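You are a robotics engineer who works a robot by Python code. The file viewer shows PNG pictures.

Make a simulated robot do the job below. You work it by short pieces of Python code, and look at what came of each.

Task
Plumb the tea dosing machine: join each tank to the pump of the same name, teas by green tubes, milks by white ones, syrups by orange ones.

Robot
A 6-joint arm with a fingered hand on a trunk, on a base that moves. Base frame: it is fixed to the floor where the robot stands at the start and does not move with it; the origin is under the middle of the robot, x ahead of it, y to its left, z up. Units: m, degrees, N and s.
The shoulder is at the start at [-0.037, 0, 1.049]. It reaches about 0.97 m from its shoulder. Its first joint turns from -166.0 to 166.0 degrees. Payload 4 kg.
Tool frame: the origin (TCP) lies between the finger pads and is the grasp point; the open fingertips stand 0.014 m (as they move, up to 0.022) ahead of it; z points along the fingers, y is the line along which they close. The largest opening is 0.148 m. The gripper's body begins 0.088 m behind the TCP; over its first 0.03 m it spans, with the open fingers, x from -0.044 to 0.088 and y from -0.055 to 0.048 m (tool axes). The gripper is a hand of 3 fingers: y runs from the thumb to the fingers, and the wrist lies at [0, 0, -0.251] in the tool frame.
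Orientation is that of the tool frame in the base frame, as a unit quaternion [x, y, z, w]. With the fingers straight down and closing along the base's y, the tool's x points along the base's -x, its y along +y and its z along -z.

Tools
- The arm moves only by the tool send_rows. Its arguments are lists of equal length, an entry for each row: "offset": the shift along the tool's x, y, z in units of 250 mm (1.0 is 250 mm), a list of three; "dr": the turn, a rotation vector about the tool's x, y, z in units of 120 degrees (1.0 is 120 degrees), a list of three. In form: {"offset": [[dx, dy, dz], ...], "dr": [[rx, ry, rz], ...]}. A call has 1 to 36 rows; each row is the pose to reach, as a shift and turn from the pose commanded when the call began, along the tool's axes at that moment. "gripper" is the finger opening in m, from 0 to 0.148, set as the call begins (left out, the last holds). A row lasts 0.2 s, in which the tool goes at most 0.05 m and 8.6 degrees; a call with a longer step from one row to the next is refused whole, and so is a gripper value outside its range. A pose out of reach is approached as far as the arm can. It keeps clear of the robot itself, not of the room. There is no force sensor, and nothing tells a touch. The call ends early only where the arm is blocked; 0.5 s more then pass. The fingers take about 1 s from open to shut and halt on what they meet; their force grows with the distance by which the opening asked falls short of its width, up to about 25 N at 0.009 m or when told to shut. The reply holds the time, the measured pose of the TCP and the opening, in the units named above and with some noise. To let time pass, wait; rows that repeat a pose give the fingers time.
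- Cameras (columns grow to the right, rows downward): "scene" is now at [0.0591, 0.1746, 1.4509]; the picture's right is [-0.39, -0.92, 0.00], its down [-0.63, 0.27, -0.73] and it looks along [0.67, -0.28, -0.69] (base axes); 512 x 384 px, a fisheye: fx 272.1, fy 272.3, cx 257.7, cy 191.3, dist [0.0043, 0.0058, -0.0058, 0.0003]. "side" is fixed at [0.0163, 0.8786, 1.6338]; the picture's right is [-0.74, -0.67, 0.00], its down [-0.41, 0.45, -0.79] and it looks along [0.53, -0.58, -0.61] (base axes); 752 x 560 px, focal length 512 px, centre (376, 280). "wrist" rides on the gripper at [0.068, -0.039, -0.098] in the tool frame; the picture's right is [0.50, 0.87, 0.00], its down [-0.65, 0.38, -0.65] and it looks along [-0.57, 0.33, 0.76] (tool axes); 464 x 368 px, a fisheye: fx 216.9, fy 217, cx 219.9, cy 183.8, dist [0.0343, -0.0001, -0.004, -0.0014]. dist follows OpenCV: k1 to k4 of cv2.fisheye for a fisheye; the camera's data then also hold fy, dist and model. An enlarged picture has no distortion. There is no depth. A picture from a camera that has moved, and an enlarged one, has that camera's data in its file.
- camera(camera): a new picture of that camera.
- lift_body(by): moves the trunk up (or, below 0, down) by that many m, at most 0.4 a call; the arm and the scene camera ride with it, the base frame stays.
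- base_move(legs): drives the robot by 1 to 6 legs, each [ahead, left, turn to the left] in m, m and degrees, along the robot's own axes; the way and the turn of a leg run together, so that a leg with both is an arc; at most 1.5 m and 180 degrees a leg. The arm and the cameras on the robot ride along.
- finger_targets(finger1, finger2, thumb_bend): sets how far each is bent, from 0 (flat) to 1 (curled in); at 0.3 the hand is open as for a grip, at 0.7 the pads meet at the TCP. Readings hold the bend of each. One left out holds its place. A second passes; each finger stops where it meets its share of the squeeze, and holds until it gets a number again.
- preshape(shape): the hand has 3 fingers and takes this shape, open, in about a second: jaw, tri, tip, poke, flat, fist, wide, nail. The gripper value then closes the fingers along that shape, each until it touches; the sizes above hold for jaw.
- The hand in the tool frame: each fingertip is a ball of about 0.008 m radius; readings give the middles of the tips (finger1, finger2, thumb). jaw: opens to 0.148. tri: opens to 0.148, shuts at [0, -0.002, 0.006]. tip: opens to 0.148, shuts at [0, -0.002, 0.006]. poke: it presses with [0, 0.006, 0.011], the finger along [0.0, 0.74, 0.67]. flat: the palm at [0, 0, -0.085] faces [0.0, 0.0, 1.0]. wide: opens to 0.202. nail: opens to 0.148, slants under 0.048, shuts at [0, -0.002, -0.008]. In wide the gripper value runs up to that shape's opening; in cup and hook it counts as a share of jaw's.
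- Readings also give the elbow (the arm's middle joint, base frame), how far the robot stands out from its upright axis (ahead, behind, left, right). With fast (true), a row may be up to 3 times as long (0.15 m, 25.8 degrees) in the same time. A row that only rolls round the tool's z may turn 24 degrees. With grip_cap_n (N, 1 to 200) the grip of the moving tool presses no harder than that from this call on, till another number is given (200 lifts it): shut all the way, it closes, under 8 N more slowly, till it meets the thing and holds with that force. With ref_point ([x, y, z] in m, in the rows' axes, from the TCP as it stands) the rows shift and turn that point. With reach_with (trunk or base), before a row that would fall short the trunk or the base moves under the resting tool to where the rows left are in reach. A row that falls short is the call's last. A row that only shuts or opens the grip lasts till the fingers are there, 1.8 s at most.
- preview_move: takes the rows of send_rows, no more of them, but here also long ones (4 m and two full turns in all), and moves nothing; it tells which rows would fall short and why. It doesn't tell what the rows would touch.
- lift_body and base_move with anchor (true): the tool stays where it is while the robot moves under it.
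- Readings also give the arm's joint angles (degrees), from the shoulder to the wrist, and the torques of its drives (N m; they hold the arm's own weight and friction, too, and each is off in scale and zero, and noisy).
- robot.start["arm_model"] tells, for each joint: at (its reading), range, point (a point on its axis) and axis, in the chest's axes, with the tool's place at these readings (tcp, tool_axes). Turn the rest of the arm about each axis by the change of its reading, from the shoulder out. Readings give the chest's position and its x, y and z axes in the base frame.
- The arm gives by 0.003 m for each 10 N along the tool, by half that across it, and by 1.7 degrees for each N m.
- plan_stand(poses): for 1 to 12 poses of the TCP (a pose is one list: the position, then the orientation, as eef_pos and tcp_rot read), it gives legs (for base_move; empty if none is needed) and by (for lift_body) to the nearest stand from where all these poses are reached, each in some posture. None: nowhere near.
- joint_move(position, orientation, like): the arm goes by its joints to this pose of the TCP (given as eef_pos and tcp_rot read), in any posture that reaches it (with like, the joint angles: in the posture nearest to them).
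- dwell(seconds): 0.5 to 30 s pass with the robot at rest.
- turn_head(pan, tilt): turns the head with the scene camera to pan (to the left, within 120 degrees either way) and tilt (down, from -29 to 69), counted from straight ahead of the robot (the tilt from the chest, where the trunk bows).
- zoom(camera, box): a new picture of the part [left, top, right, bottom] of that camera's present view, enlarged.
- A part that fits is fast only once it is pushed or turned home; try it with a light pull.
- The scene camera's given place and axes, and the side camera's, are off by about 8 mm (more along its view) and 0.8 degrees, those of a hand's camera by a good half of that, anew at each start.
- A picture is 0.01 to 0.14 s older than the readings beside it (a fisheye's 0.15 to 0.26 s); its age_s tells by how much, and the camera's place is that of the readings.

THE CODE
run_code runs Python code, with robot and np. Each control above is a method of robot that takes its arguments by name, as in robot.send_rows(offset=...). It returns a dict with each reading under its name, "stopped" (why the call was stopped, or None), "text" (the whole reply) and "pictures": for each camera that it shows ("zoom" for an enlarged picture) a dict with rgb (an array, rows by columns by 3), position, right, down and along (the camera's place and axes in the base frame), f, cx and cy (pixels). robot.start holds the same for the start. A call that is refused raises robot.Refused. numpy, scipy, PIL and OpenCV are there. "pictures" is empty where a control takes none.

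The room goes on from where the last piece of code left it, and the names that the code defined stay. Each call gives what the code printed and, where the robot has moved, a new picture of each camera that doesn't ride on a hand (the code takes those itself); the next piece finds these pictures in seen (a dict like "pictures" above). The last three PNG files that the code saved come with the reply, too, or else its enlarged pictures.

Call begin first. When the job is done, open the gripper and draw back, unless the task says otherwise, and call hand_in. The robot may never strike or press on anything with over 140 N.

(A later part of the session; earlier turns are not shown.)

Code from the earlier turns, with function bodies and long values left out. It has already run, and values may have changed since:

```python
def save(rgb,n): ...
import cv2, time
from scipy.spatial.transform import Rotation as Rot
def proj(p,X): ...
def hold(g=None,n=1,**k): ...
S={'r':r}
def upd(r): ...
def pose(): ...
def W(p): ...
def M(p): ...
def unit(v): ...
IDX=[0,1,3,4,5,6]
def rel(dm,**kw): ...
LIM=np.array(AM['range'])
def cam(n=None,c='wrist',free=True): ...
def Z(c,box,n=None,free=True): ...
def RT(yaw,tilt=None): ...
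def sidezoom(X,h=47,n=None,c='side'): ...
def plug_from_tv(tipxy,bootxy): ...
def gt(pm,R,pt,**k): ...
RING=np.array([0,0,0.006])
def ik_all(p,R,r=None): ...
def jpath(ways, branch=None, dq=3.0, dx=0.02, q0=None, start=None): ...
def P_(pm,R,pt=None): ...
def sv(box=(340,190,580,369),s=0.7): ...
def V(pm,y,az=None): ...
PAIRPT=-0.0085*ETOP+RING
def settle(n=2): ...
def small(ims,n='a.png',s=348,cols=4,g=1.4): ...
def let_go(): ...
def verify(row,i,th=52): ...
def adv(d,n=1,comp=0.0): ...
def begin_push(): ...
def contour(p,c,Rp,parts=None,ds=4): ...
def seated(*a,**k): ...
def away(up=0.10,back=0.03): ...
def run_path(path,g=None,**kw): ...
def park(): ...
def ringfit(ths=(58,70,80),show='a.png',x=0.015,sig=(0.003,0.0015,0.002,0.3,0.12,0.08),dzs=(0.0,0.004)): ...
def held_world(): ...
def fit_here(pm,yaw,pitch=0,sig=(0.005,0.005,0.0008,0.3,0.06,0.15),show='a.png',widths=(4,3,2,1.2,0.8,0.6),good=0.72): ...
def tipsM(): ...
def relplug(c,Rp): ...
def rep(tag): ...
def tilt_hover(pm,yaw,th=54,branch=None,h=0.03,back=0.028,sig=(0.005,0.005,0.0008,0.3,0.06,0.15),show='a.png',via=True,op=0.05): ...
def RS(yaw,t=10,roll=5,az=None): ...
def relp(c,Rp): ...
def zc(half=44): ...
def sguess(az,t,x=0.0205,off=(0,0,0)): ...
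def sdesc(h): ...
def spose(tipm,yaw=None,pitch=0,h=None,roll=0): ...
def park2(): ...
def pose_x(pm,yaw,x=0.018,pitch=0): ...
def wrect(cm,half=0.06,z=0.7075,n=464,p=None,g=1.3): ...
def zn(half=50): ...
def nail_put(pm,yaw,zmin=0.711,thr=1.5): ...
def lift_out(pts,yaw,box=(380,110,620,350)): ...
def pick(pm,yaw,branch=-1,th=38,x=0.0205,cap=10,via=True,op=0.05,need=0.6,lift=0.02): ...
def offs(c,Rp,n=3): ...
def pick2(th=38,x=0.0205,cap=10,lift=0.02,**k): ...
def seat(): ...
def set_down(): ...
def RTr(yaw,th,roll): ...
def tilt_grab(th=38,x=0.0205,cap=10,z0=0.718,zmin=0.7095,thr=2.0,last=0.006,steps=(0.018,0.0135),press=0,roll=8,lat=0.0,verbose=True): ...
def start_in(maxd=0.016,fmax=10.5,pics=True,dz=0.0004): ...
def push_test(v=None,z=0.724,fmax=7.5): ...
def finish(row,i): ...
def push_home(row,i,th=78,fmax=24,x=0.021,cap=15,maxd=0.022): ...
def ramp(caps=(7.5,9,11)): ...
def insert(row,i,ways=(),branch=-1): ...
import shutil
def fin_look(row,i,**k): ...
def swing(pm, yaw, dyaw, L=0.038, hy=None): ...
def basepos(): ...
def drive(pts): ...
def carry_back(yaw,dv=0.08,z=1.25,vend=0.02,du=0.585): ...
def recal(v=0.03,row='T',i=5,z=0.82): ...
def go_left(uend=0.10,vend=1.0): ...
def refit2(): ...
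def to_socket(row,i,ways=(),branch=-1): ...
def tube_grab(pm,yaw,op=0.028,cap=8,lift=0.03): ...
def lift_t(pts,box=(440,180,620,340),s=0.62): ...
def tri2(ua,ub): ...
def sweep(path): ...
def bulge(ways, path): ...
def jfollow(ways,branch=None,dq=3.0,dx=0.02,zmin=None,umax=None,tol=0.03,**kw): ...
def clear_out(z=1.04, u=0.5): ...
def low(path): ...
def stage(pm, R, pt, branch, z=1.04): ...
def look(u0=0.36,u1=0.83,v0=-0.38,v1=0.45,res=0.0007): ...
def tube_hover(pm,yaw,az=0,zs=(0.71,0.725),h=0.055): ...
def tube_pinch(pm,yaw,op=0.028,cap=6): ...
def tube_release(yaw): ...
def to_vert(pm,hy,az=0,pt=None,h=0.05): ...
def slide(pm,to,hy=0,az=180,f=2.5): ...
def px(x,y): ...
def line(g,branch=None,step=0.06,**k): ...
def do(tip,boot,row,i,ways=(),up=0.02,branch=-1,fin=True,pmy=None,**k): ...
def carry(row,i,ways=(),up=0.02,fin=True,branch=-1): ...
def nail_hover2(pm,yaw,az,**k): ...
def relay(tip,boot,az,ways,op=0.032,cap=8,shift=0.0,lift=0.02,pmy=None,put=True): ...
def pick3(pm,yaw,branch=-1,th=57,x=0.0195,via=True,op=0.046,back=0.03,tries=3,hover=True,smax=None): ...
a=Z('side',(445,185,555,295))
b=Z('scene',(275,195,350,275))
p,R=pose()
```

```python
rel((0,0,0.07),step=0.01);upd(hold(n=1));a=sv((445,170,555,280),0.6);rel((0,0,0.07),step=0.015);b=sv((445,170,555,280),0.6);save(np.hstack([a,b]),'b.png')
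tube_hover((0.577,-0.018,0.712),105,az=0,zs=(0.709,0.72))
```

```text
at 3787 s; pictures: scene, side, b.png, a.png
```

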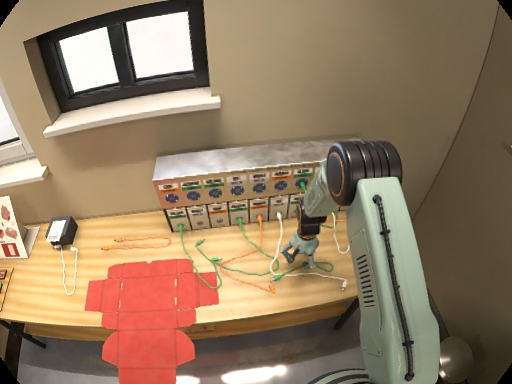

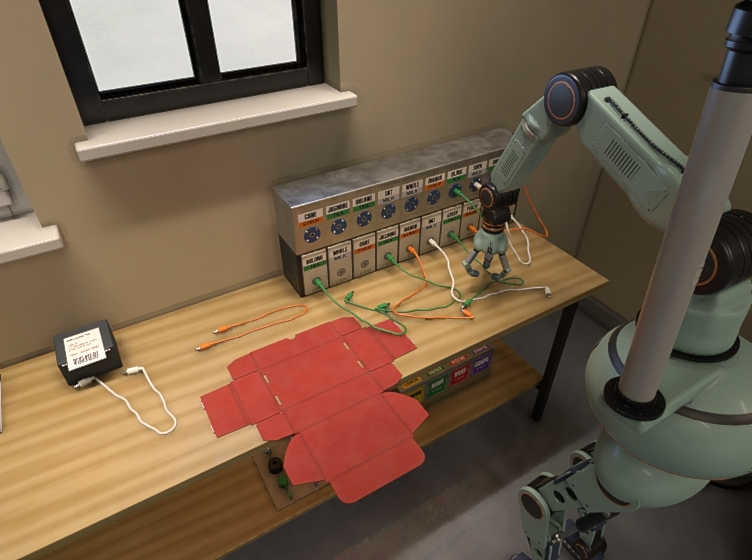

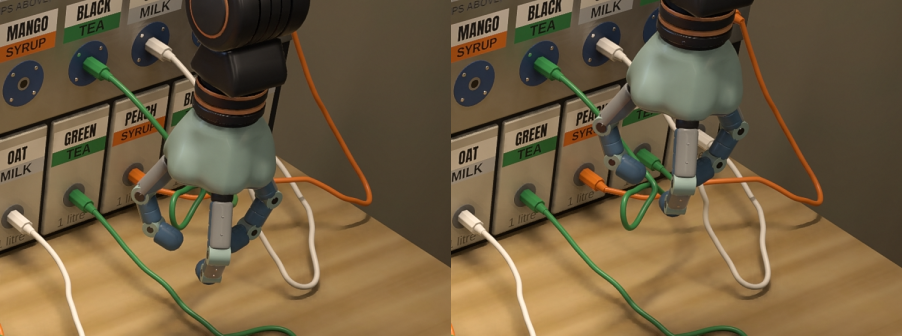

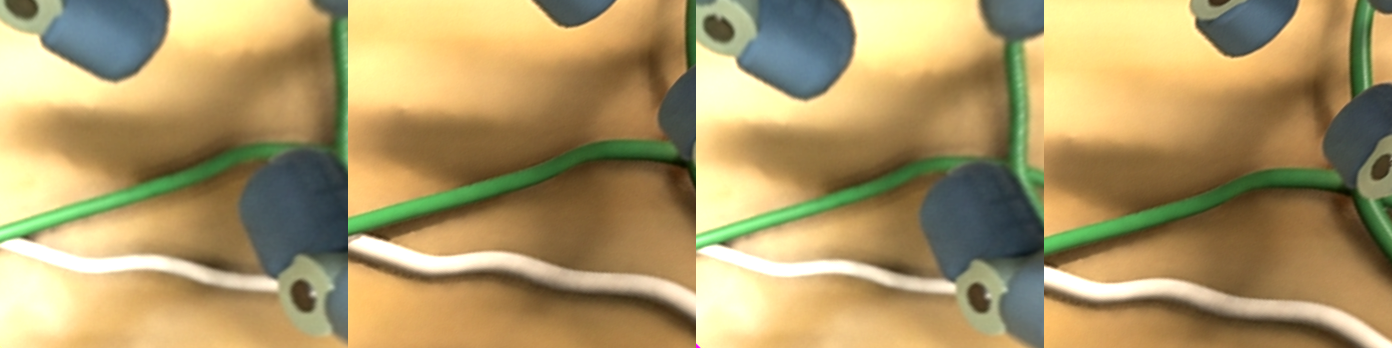

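```python
w=tube_grab((0.578,-0.024,0.712),105,cap=6,lift=0.02)
lift_t([(0.53,-0.02,0.76,110),(0.47,-0.04,0.82,135),(0.45,-0.08,0.87,170)],box=(430,210,590,340))
```

```text
[(0.7128, 0.1), (0.712, 2.1)] width 0.003 0.0024 [[-3.8, -7.6, -8.8], [-5.2, 9.4, -6.9], [8.4, -0.6, -7.3]]
0.0024 0.0022 0.0022
at 3809 s; pictures: scene, side, a.png
```

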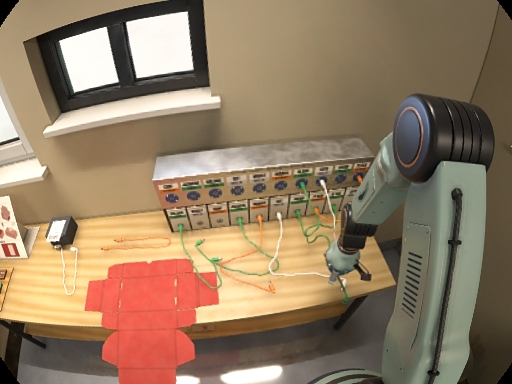

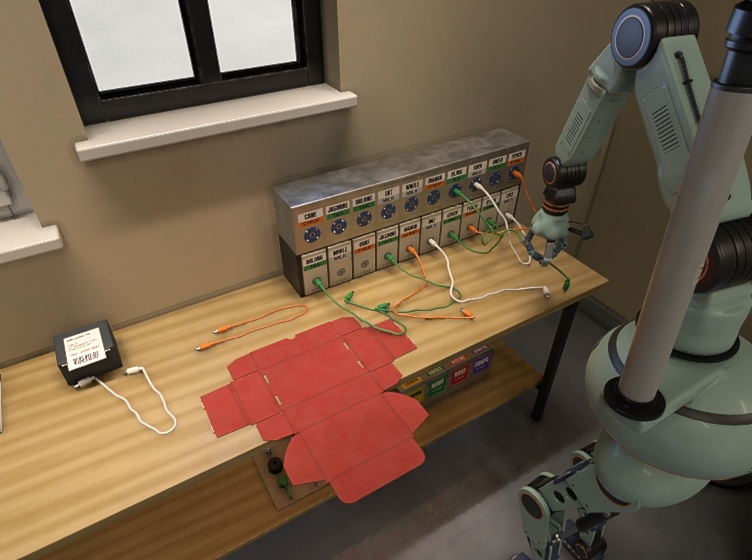

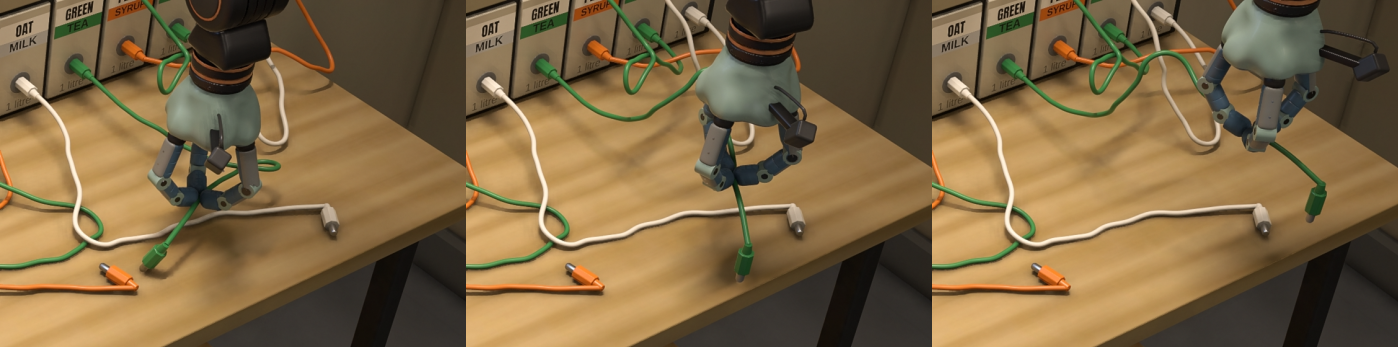

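```python
print([np.round(s_).tolist() for s_ in ik_all(*V((0.50,-0.21,0.84),222))])
lift_t([(0.46,-0.15,0.86,200),(0.49,-0.21,0.84,222)],box=(440,180,620,330));shutil.copy('a.png','b.png')
a=Z('side',(440,185,610,312));b=Z('scene',(285,185,410,310));save(np.hstack([a['rgb'],cv2.resize(b['rgb'],(560,560))]),'a.png')
```

```text
[[27.0, 45.0, 0.0, 105.0, 5.0, 26.0, -163.0]]
0.0022 0.0023
at 3817 s; pictures: scene, side, b.png, a.png
```

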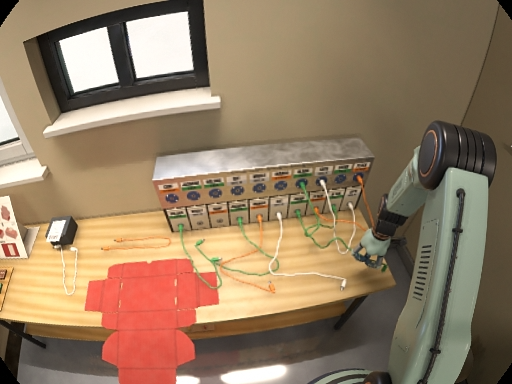

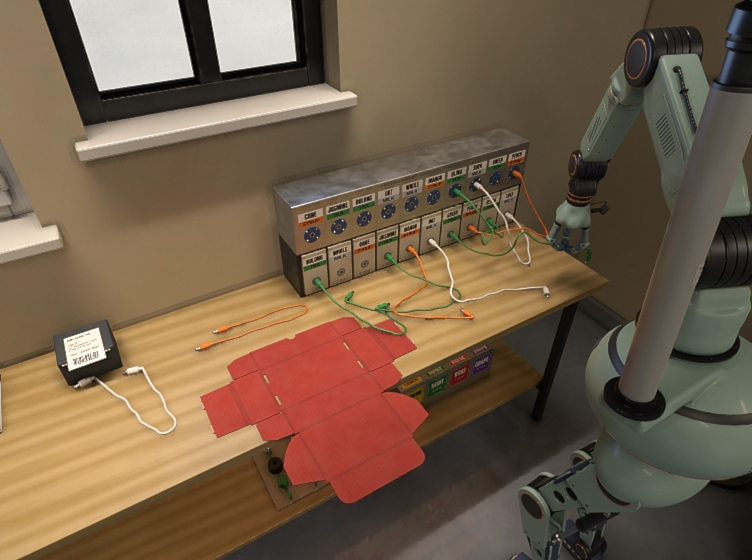

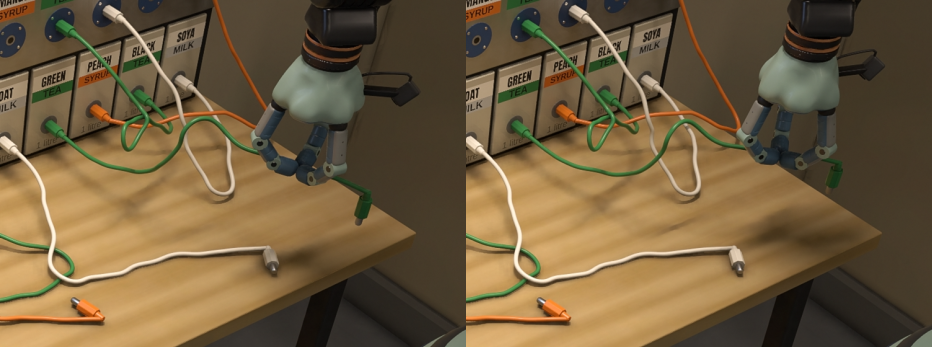

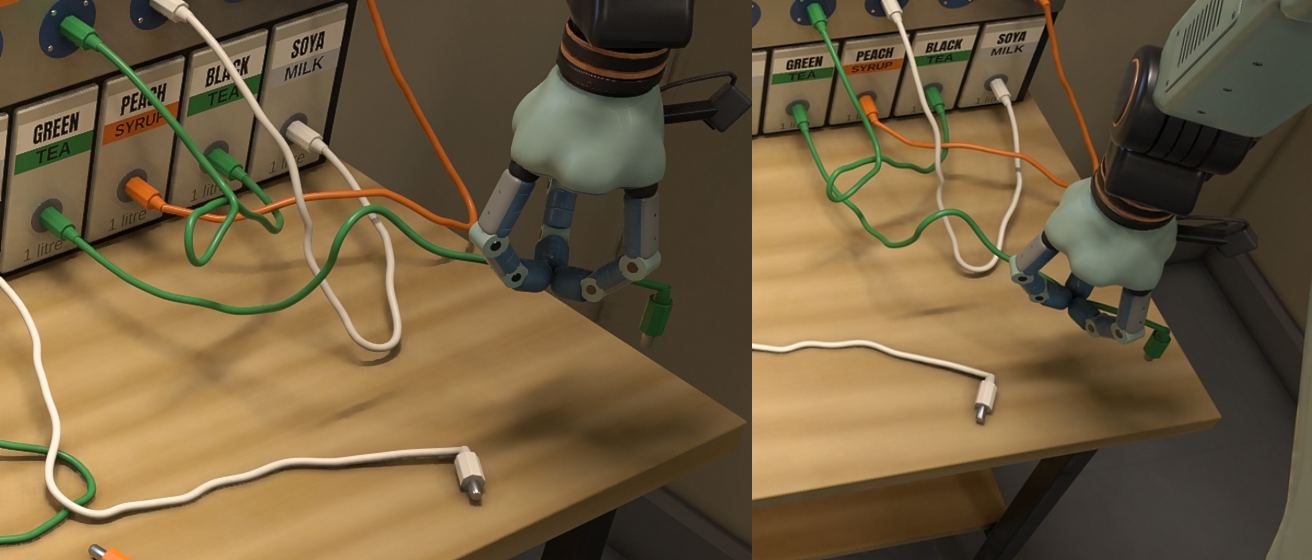

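```python
lift_t([(0.52,-0.225,0.79,220),(0.52,-0.215,0.755,220),(0.52,-0.185,0.73,220),(0.52,-0.17,0.716,222)],box=(450,200,630,350));shutil.copy('a.png','b.png')
tube_release(222);save(sv((450,200,630,335),0.8),'c.png')
```

```text
0.0017 0.0017 0.0016 0.0016
at 3832 s; pictures: scene, side, a.png, b.png, c.png
```

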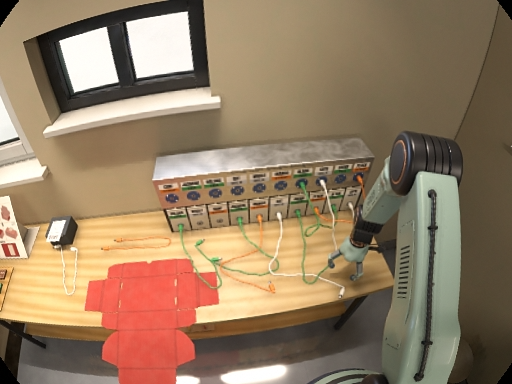

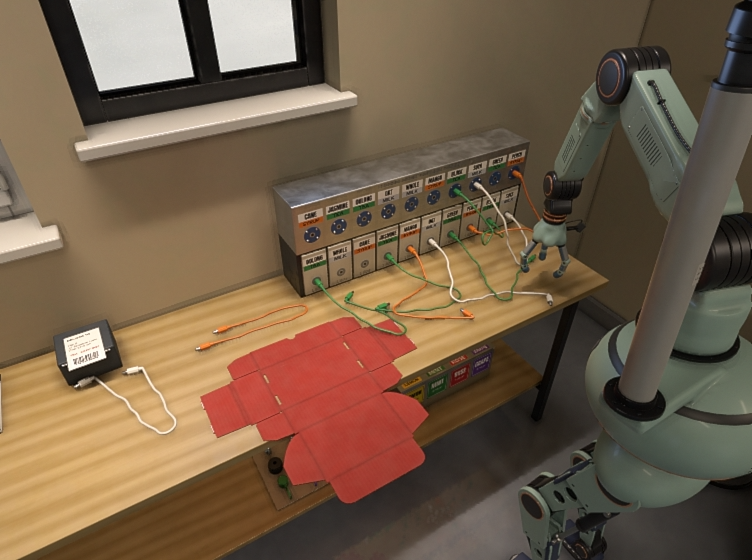

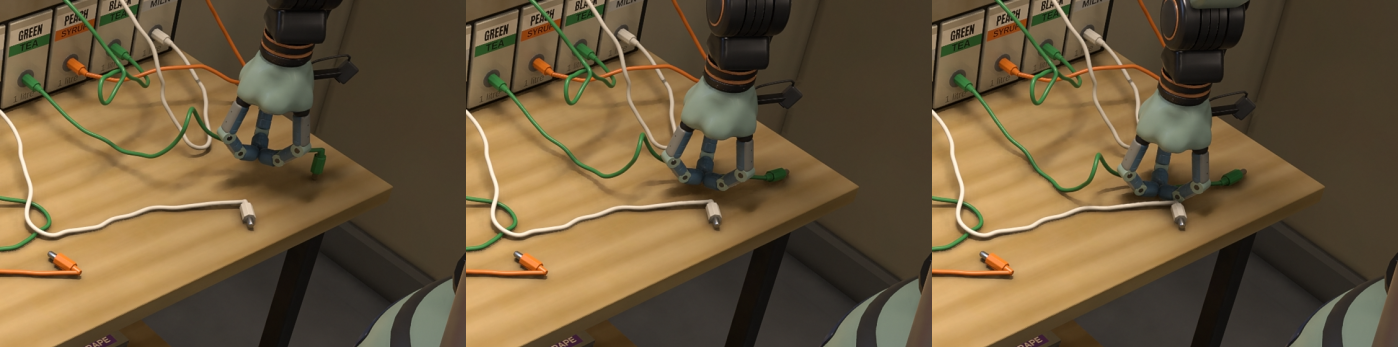

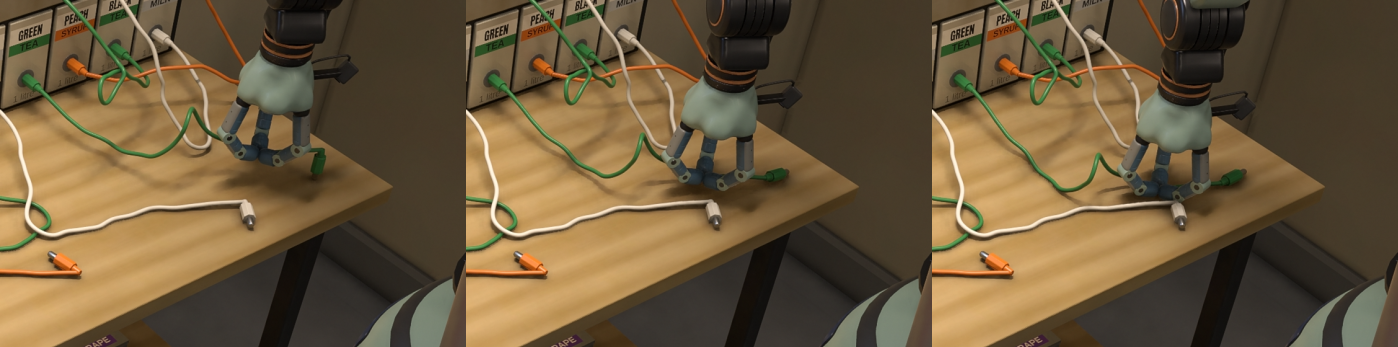

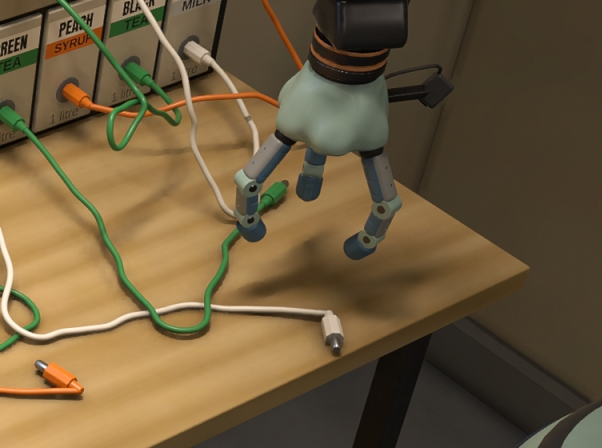

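```python
rel((-0.02,0,0.03),step=0.01);upd(hold(0.046,n=1));look(0.40,0.83,-0.40,0.20,0.00052)
```

```text
at 3844 s; pictures: scene, side, a.png
```

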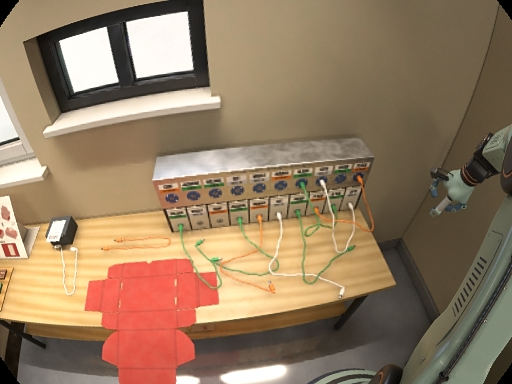

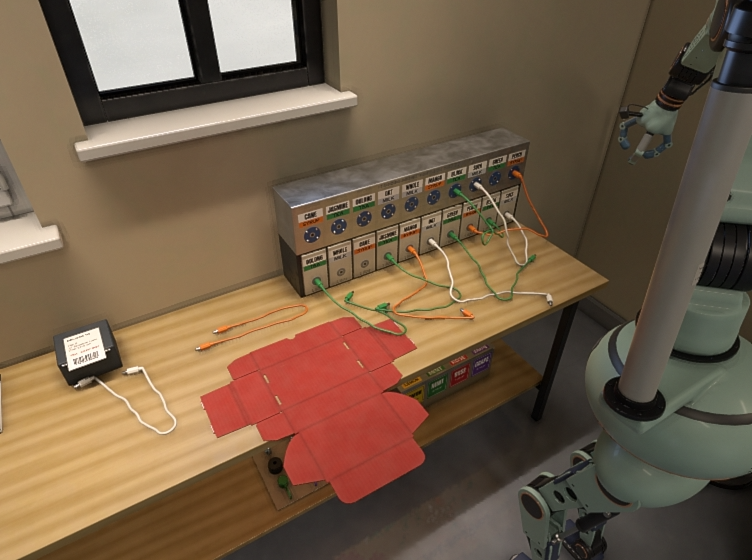

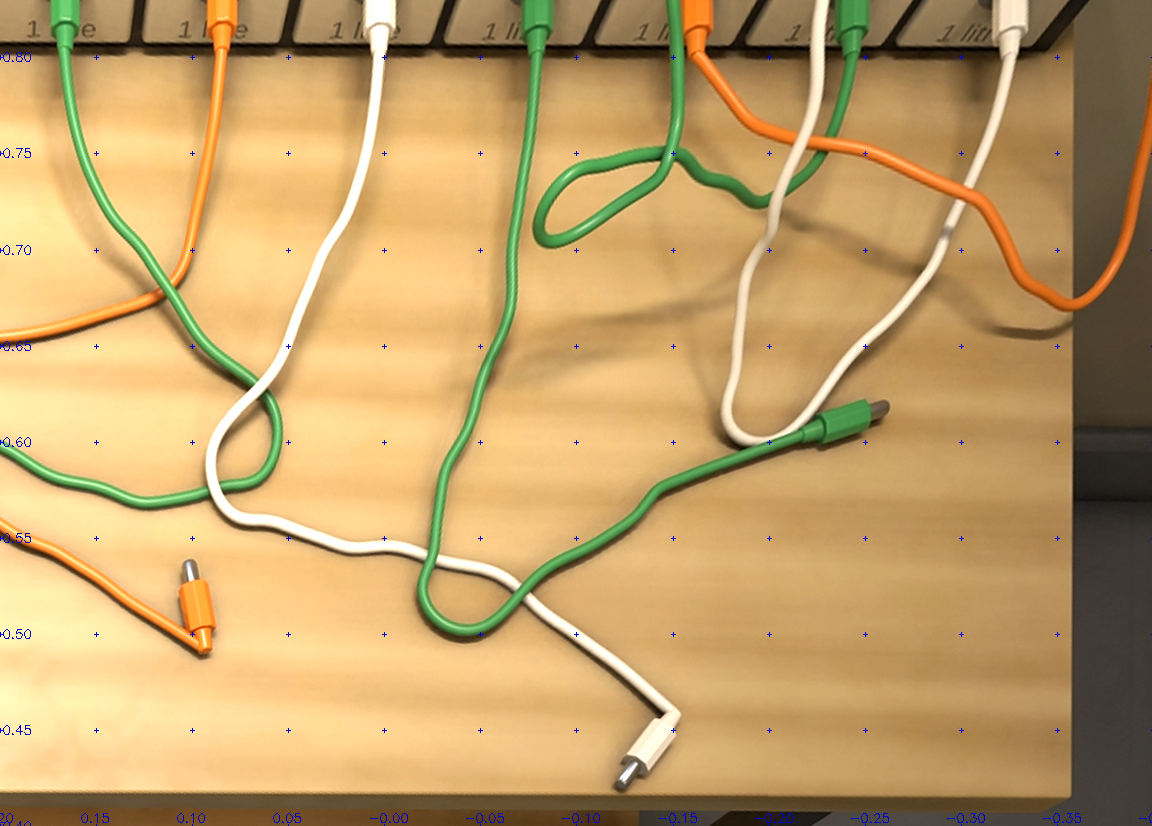

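```python
def push(ps,R,z=0.7162,look_at=None,branch=1):
    if S['r']['shape']!='jaw': upd(robot.preshape(shape='jaw'))
    upd(hold(0.001,n=3,grip_cap_n=8));p0=np.array([*ps[0],z]);m=M(S['cmd'][0]);ax=M(R[:,2])
    if np.sign(S['r']['joint angles'][5])!=branch or np.linalg.norm(m[:2]-p0[:2])>0.12 or m[2]>0.95 or np.degrees(Rot.from_matrix(S['cmd'][1].T@R).magnitude())>50:
        clear_out();stage(p0-ax*0.1,R,RING,branch)
    line(P_(p0-ax*0.06+[0,0,0.03],R,RING),branch);gt(p0+[0,0,0.02],R,RING,step=0.012);gt(p0,R,RING,step=0.004)
    for q in ps[1:]: gt([*q,z],R,RING,step=0.006)
    upd(hold(n=3));d=unit(np.array(ps[-1])-ps[-2]);gt([*(np.array(ps[-1])-d*0.012),z+0.002],R,RING,step=0.002);rel((0,0,0.05),step=0.012);upd(hold(0.06,n=3))
    if look_at is not None: save(wrect(look_at,0.085,0.712),'a.png')
push([(0.602,-0.148),(0.56,-0.16),(0.52,-0.16)],RT(0,15));look(0.40,0.83,-0.40,0.20,0.00052)
```

```text
at 3876 s; pictures: scene, side, a.png
```

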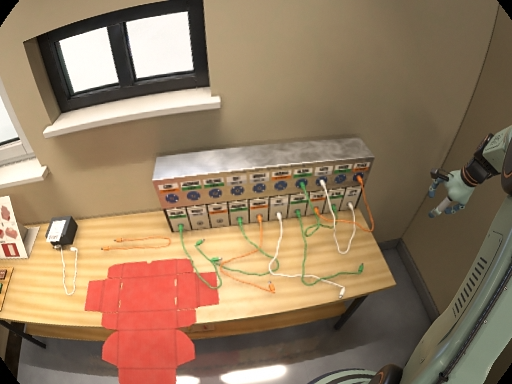

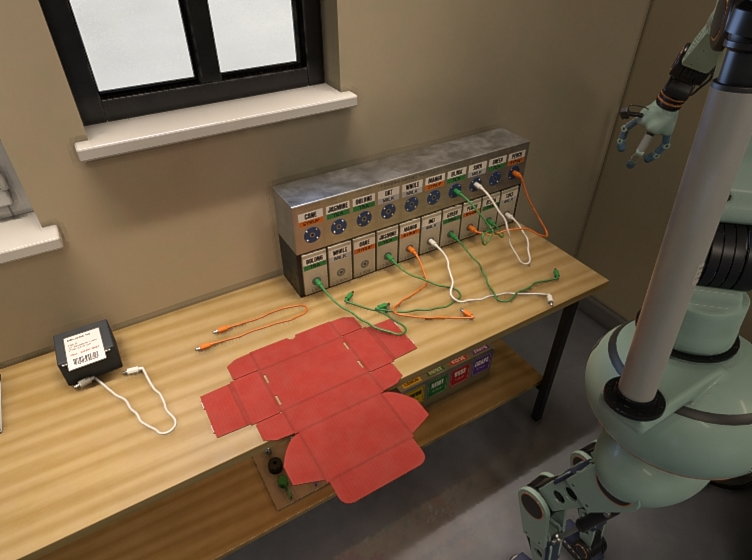

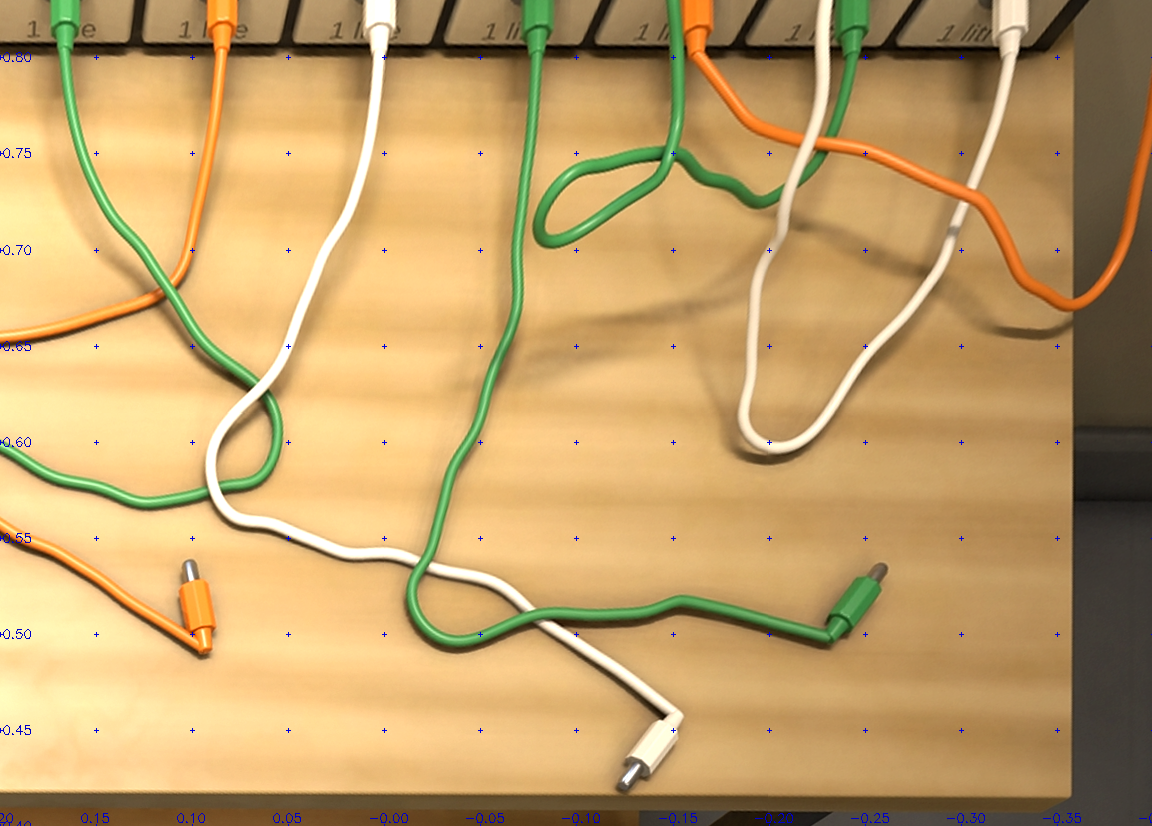

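```python
print(do((884,565),(829,641),'P',8,ways=[(0.52,-0.235,0.80,-30),(0.57,-0.225,0.89,-15),(0.66,-0.222,0.925,0),(0.715,-0.221,0.912,0)],smax=0.002))
```

```text
[ 0.5128 -0.2427  0.712 ] -35.892665687745605
Traceback (most recent call last):
  File "code266", line 1, in <module>
    print(do((884,565),(829,641),'P',8,ways=[(0.52,-0.235,0.80,-30),(0.57,-0.225,0.89,-15),(0.66,-0.222,0.925,0),(0.715,-0.221,0.912,0)],smax=0.002))
          ~~^^^^^^^^^^^^^^^^^^^^^^^^^^^^^^^^^^^^^^^^^^^^^^^^^^^^^^^^^^^^^^^^^^^^^^^^^^^^^^^^^^^^^^^^^^^^^^^^^^^^^^^^^^^^^^^^^^^^^^^^^^^^^^^^^^^^^^^^
  File "code248", line 7, in do
    upd(hold(0.046,n=1));stage(pm-0.045*d,R,PAIRPT,branch);line(P_(pm-0.045*d+[0,0,0.11],R,PAIRPT),branch)
                         ~~~~~^^^^^^^^^^^^^^^^^^^^^^^^^^^^
  File "code233", line 36, in stage
    raise RuntimeError('no safe staging')
RuntimeError: no safe staging
at 3877 s; pictures: scene, side
```

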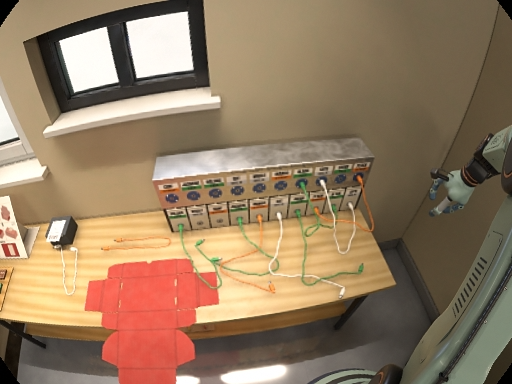

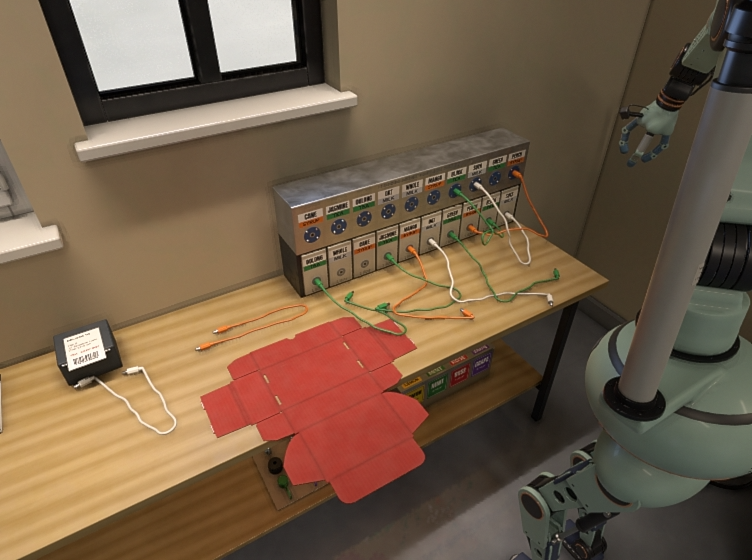

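```python
pm,yaw=plug_from_tv((884,565),(829,641));R=RT(yaw,57);print(LIM[IDX])
for q in [(0.476,-0.216,1.04),(0.55,-0.216,1.04),(0.476,-0.216,0.82),tuple(pm),(0.52,-0.235,0.80),(0.57,-0.225,0.89)]:
    print(q,[np.round(s_).tolist() for s_ in ik_all(*P_(q,R,PAIRPT))])
```

```text
[[-164.  164.]
 [ -84.  118.]
 [   2.  147.]
 [-164.  164.]
 [-115.  115.]
 [-172.  172.]]
(0.476, -0.216, 1.04) []
(0.55, -0.216, 1.04) [[19.0, 17.0, 0.0, 136.0, 23.0, -36.0, 52.0], [19.0, 18.0, 0.0, 136.0, -157.0, 36.0, -128.0]]
(0.476, -0.216, 0.82) [[23.0, 57.0, 0.0, 137.0, 10.0, -75.0, 66.0]]
(np.float64(0.5127944748765443), np.float64(-0.24274179102907803), np.float64(0.712)) [[24.0, 73.0, 0.0, 118.0, 9.0, -72.0, 65.0]]
(0.52, -0.235, 0.8) [[23.0, 59.0, 0.0, 128.0, 11.0, -68.0, 65.0]]
(0.57, -0.225, 0.89) [[19.0, 44.0, 0.0, 128.0, 17.0, -54.0, 61.0]]
at 3877 s; pictures: none, as the robot has not moved
```

```python
def stage(pm,R,pt,branch,z=1.04):
    for du,zz in[(0,z),(-0.06,z),(0.07,z),(0.07,z+0.05),(-0.12,z),(-0.12,z+0.06),(0.12,z+0.05),(-0.2,z+0.06)]:
        g=P_((np.clip(min(pm[0],0.58)+du,0.36,0.62),pm[1],zz),R,pt)
        for mid in([],[(W((0.44,M(S['cmd'][0])[1],1.1)),S['cmd'][1])],[(W((0.38,M(S['cmd'][0])[1],1.12)),S['cmd'][1])]):
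            try: path,Q=jpath(mid+[g],[None]*len(mid)+[branch],3.8,0.035)
            except RuntimeError: continue
            if not low(path[2:] or path): return jfollow(mid+[g],[None]*len(mid)+[branch],dq=3.8,dx=0.035,tol=1)
    raise RuntimeError('no safe staging')
print(do((884,565),(829,641),'P',8,ways=[(0.52,-0.235,0.80,-30),(0.57,-0.225,0.89,-15),(0.66,-0.222,0.925,0),(0.715,-0.221,0.912,0)],smax=0.002))
```

```text
[ 0.5128 -0.2427  0.712 ] -35.892665687745605
plug [ 0.5134 -0.2416  0.7122] [-38.   -2.2] {'x': [-0.2, 1.3, 0.2, -11.3, 2.4, -1.9], 'inl': 101, 'n': 112, 'mad': 0.052}
shut [0.6 1.5 2.4] 0.0149 [[-18.3, -13.2, 3.8], [-19.3, 12.7, 2.1], [-13.9, 0.3, 15.3]] 26.0
eff tilt 59.1 side 2.4 tip [ 9.   3.6 36. ] fingers [[-20.0, -12.8, 2.9], [-20.2, 13.2, 0.7], [-13.7, -0.9, 16.5]] {'x': [0.6, 0.0, 0.2, -4.4, 0.0, 2.4], 'inl': 88, 'n': 107, 'mad': 0.075} 0.0127
held True 26.1 seat 1.8
refit eff tilt 62.4 side 3.2 tip [ 8.   2.8 36.3] fingers [[-19.4, -12.5, 2.7], [-20.0, 12.5, 0.8], [-17.8, 0.4, 13.7]] 68 83 0.082 25.1
ramped True seat 1.8
t 3916.0 M [ 0.7426 -0.2207  0.9141] q [25.4, 53.3, 0.0, 97.6, -31.4, -41.2, 76.2] w 0.0115 err [-0.76 -0.17  0.15] [-0.01 -0.07 -0.1 ]
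refit eff tilt 63.1 side 3.4 tip [ 7.5  2.5 36.6] fingers [[-19.5, -12.5, 3.0], [-20.0, 12.5, 1.1], [-17.9, 0.4, 14.0]] 72 81 0.052 25.1
sockets ['P8'] off [0.4 0.  0.7] res 0.0
refit eff tilt 63.2 side 2.7 tip [ 7.4  2.7 36.8] fingers [[-19.5, -12.6, 3.1], [-20.3, 12.4, 1.2], [-18.1, 0.3, 14.1]] 72 81 0.081 25.1
sockets ['P8'] off [ 0.1  0.2 -0. ] res 0.0
tipoff [-10.3   0.1  -0.2]
[(2, 0.7, -0.5, 0.3, 0.1), (4, 2.8, -0.3, 0.3, -0.1), (6, 7.0, -1.0, 0.6, -0.1), (8, 7.9, -3.1, 0.5, 0.1), (10, 9.1, -4.2, 0.6, 0.8), (12, 11.3, -3.5, 1.1, 0.7), (14, 10.7, -4.9, 0.5, 0.7), (16, 12.1, -7.7, 0.7, 1.2), (18, 14.1, -10.6, 1.1, 1.5)] [[-4.1, -13.3, 5.1], [-6.9, 12.1, 5.4], [4.9, -0.2, 1.8]] 25.6
body front to face 3.8 mm v,z [0.5 0.1] [ 1.4 -0.3] {'x': [1.2, 0.0, 0.2, -7.9, 0.2, 1.7], 'inl': 105, 'n': 125, 'mad': 0.097}
[2.3 0.3 1.3] [[-7.2, -11.5, 6.0], [-6.0, 10.8, 5.7], [13.6, 0.5, 6.7]]
click True [(0, 0.8, 1.7, 1.5, 0.7), (2, 1.5, -3.7, 1.8, 0.6), (4, 1.9, -7.2, 0.4, 1.1), (6, 2.0, -10.7, 1.0, 1.4), (8, 3.6, -14.0, 1.3, 1.9), (10, 6.1, -10.6, 0.9, 1.8), (12, 6.8, -12.0, 0.9, 0.0), (14, 7.2, -16.2, 1.4, 1.3), (16, 7.5, -20.3, 1.6, 2.0)] [[-7.3, -11.3, 4.8], [-6.4, 10.6, 4.8], [10.7, 1.0, 3.5]]
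body front to face -0.6 mm v,z [0.  0.2] [-0.9 -1.1] {'x': [3.6, 0.4, 0.4, 10.8, 0.7, -1.1], 'inl': 119, 'n': 122, 'mad': 0.07}
HOME P 8
True
at 3959 s; pictures: scene, side, c.png, b.png, a.png
```

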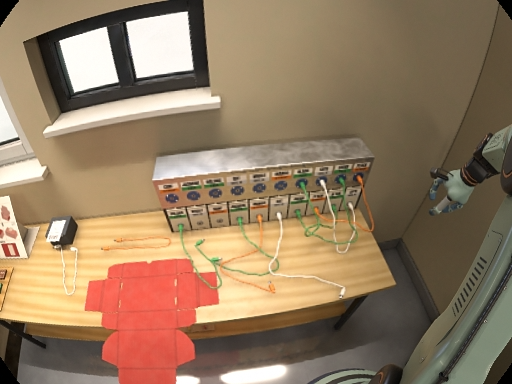

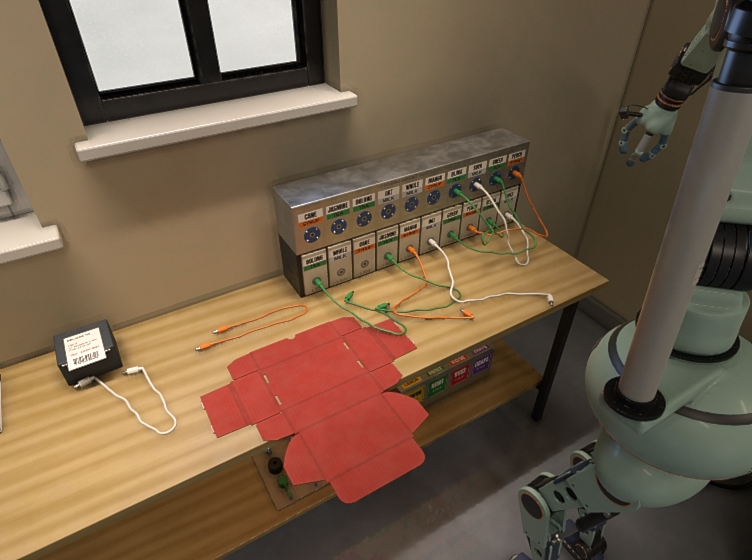

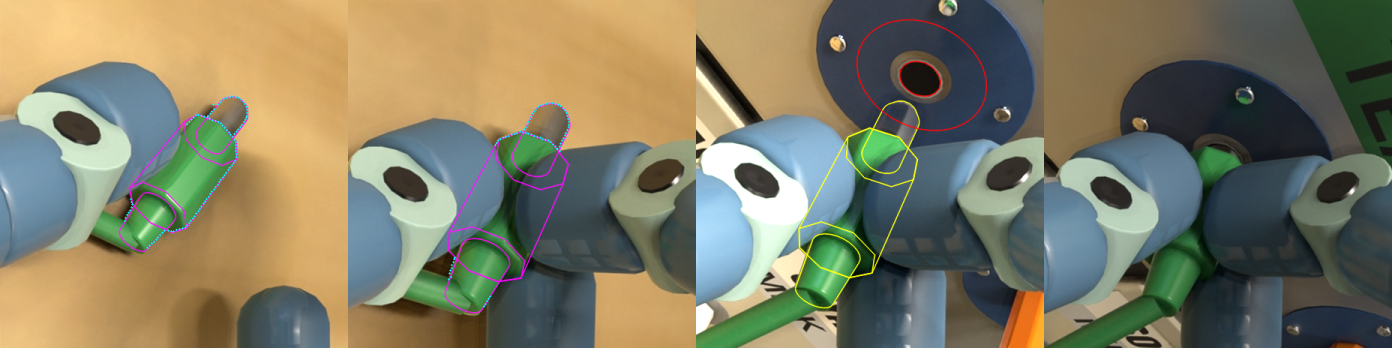

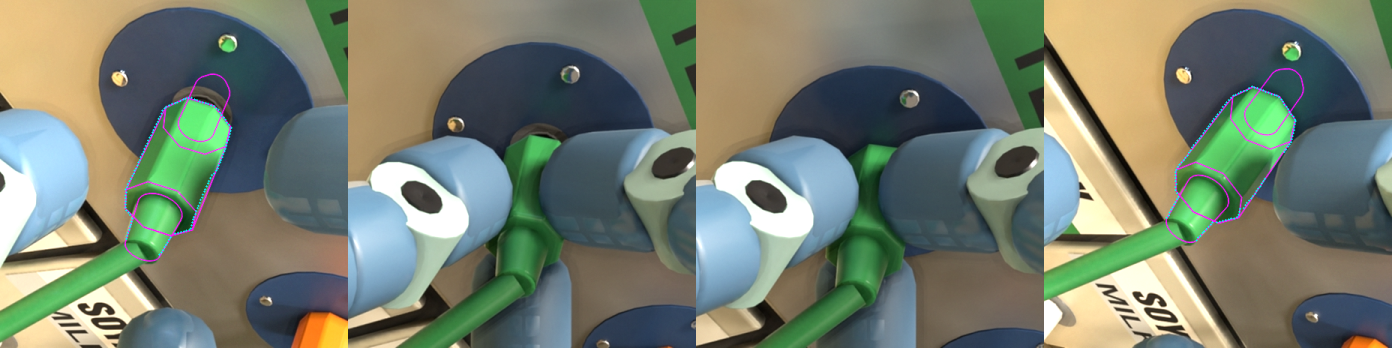

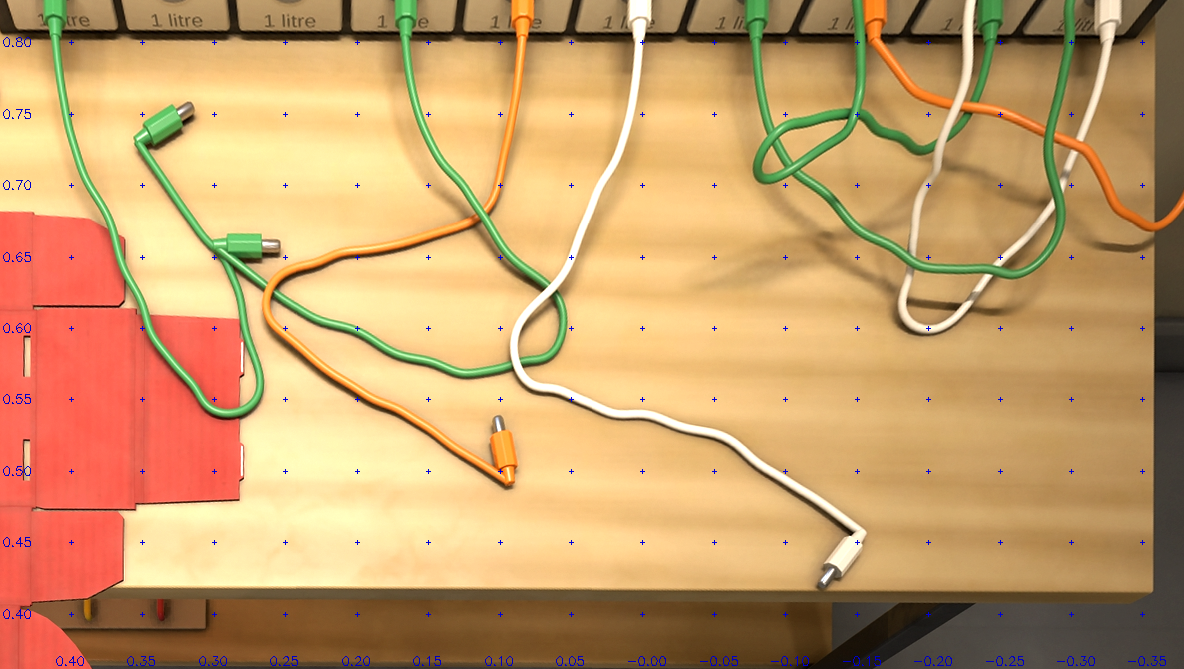

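```python
p=cam(c='scene');uv=proj(p,W((0.67,0.295,0.71)));a=Z('scene',(uv[0]-22,uv[1]-22,uv[0]+22,uv[1]+22));b=sidezoom(W((0.67,0.295,0.71)),28)
save(np.hstack([cv2.resize(a['rgb'],(560,560)),b['rgb']]),'a.png')
```

```text
at 3959 s; pictures: a.png
```

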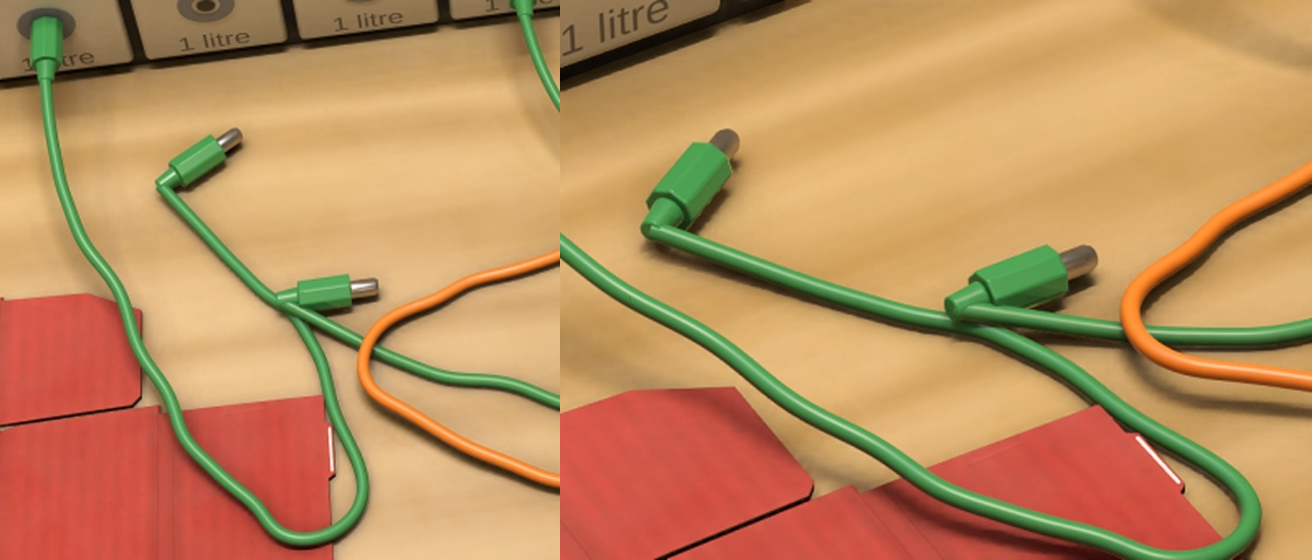

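```python
tube_hover((0.581,0.168,0.712),72,az=0,zs=(0.709,0.72))
```

```text
at 3972 s; pictures: scene, side, a.png
```

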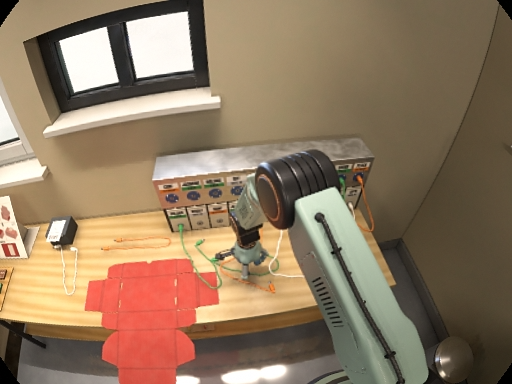

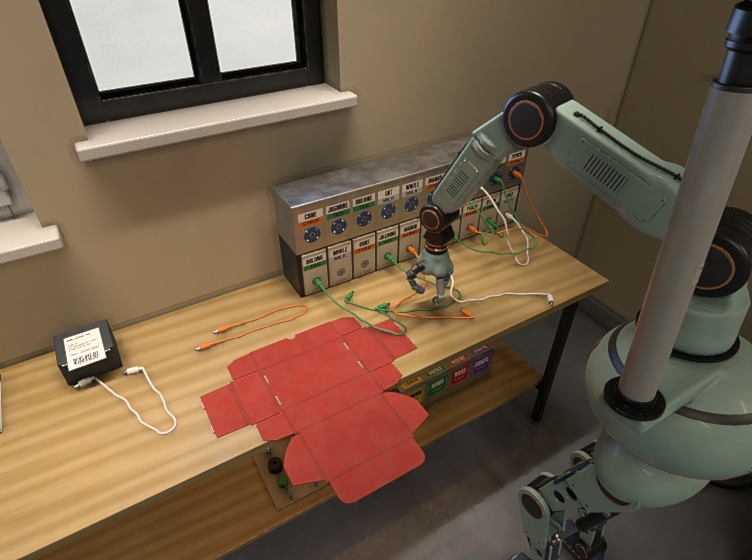

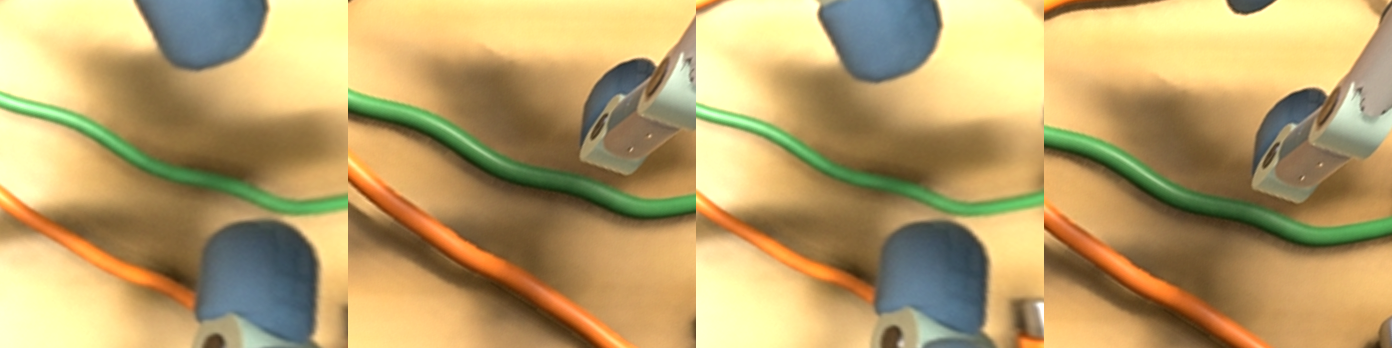

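```python
w=tube_grab((0.5815,0.168,0.712),70,cap=6,lift=0.02)
lift_t([(0.585,0.14,0.77,70),(0.59,0.13,0.84,70),(0.58,0.16,0.91,80)],box=(350,215,520,350))
```

```text
[(0.712, 1.2), (0.7112, 2.8)] width 0.003 0.0025 [[-2.6, -7.3, -9.3], [-5.2, 9.6, -8.1], [7.8, -1.6, -7.6]]
0.0025 0.0025 0.0025
at 3994 s; pictures: scene, side, a.png
```

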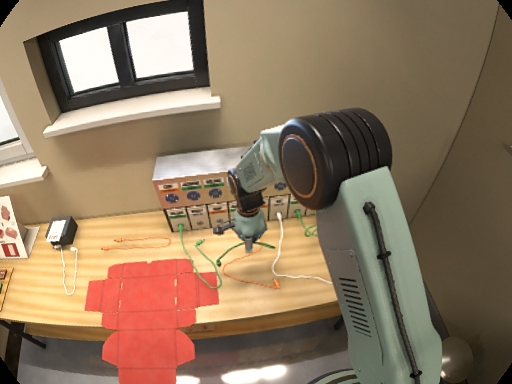

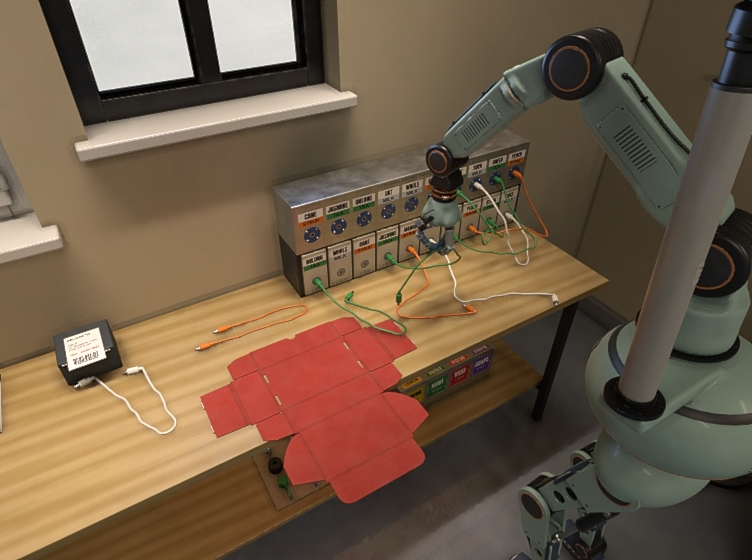

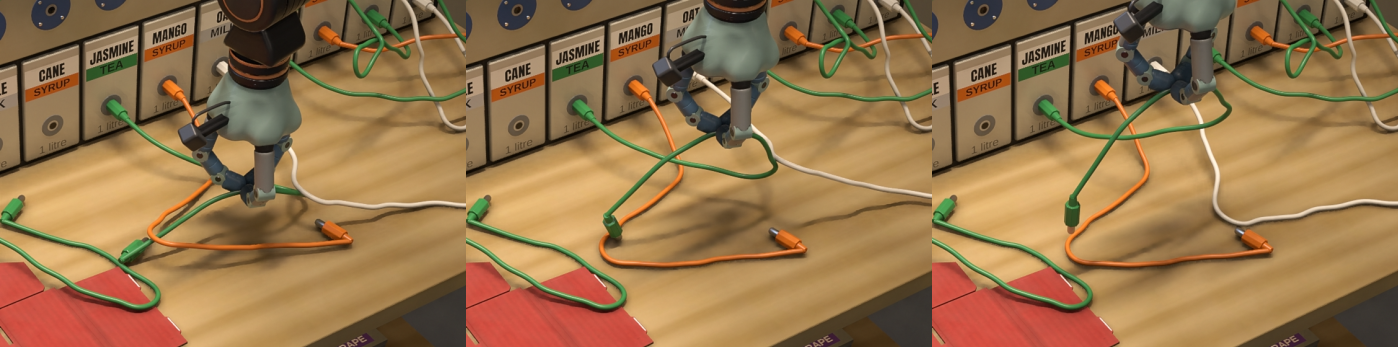

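```python
lift_t([(0.53,0.26,0.905,105),(0.525,0.265,0.865,105),(0.525,0.245,0.81,105),(0.525,0.225,0.76,105),(0.525,0.215,0.72,105)],box=(330,250,500,385));shutil.copy('a.png','b.png')
tube_release(105);upd(hold(0.046,n=1));look()
```

```text
0.0025 0.0025 0.0022 0.0022 0.0022
at 4022 s; pictures: scene, side, b.png, a.png
```

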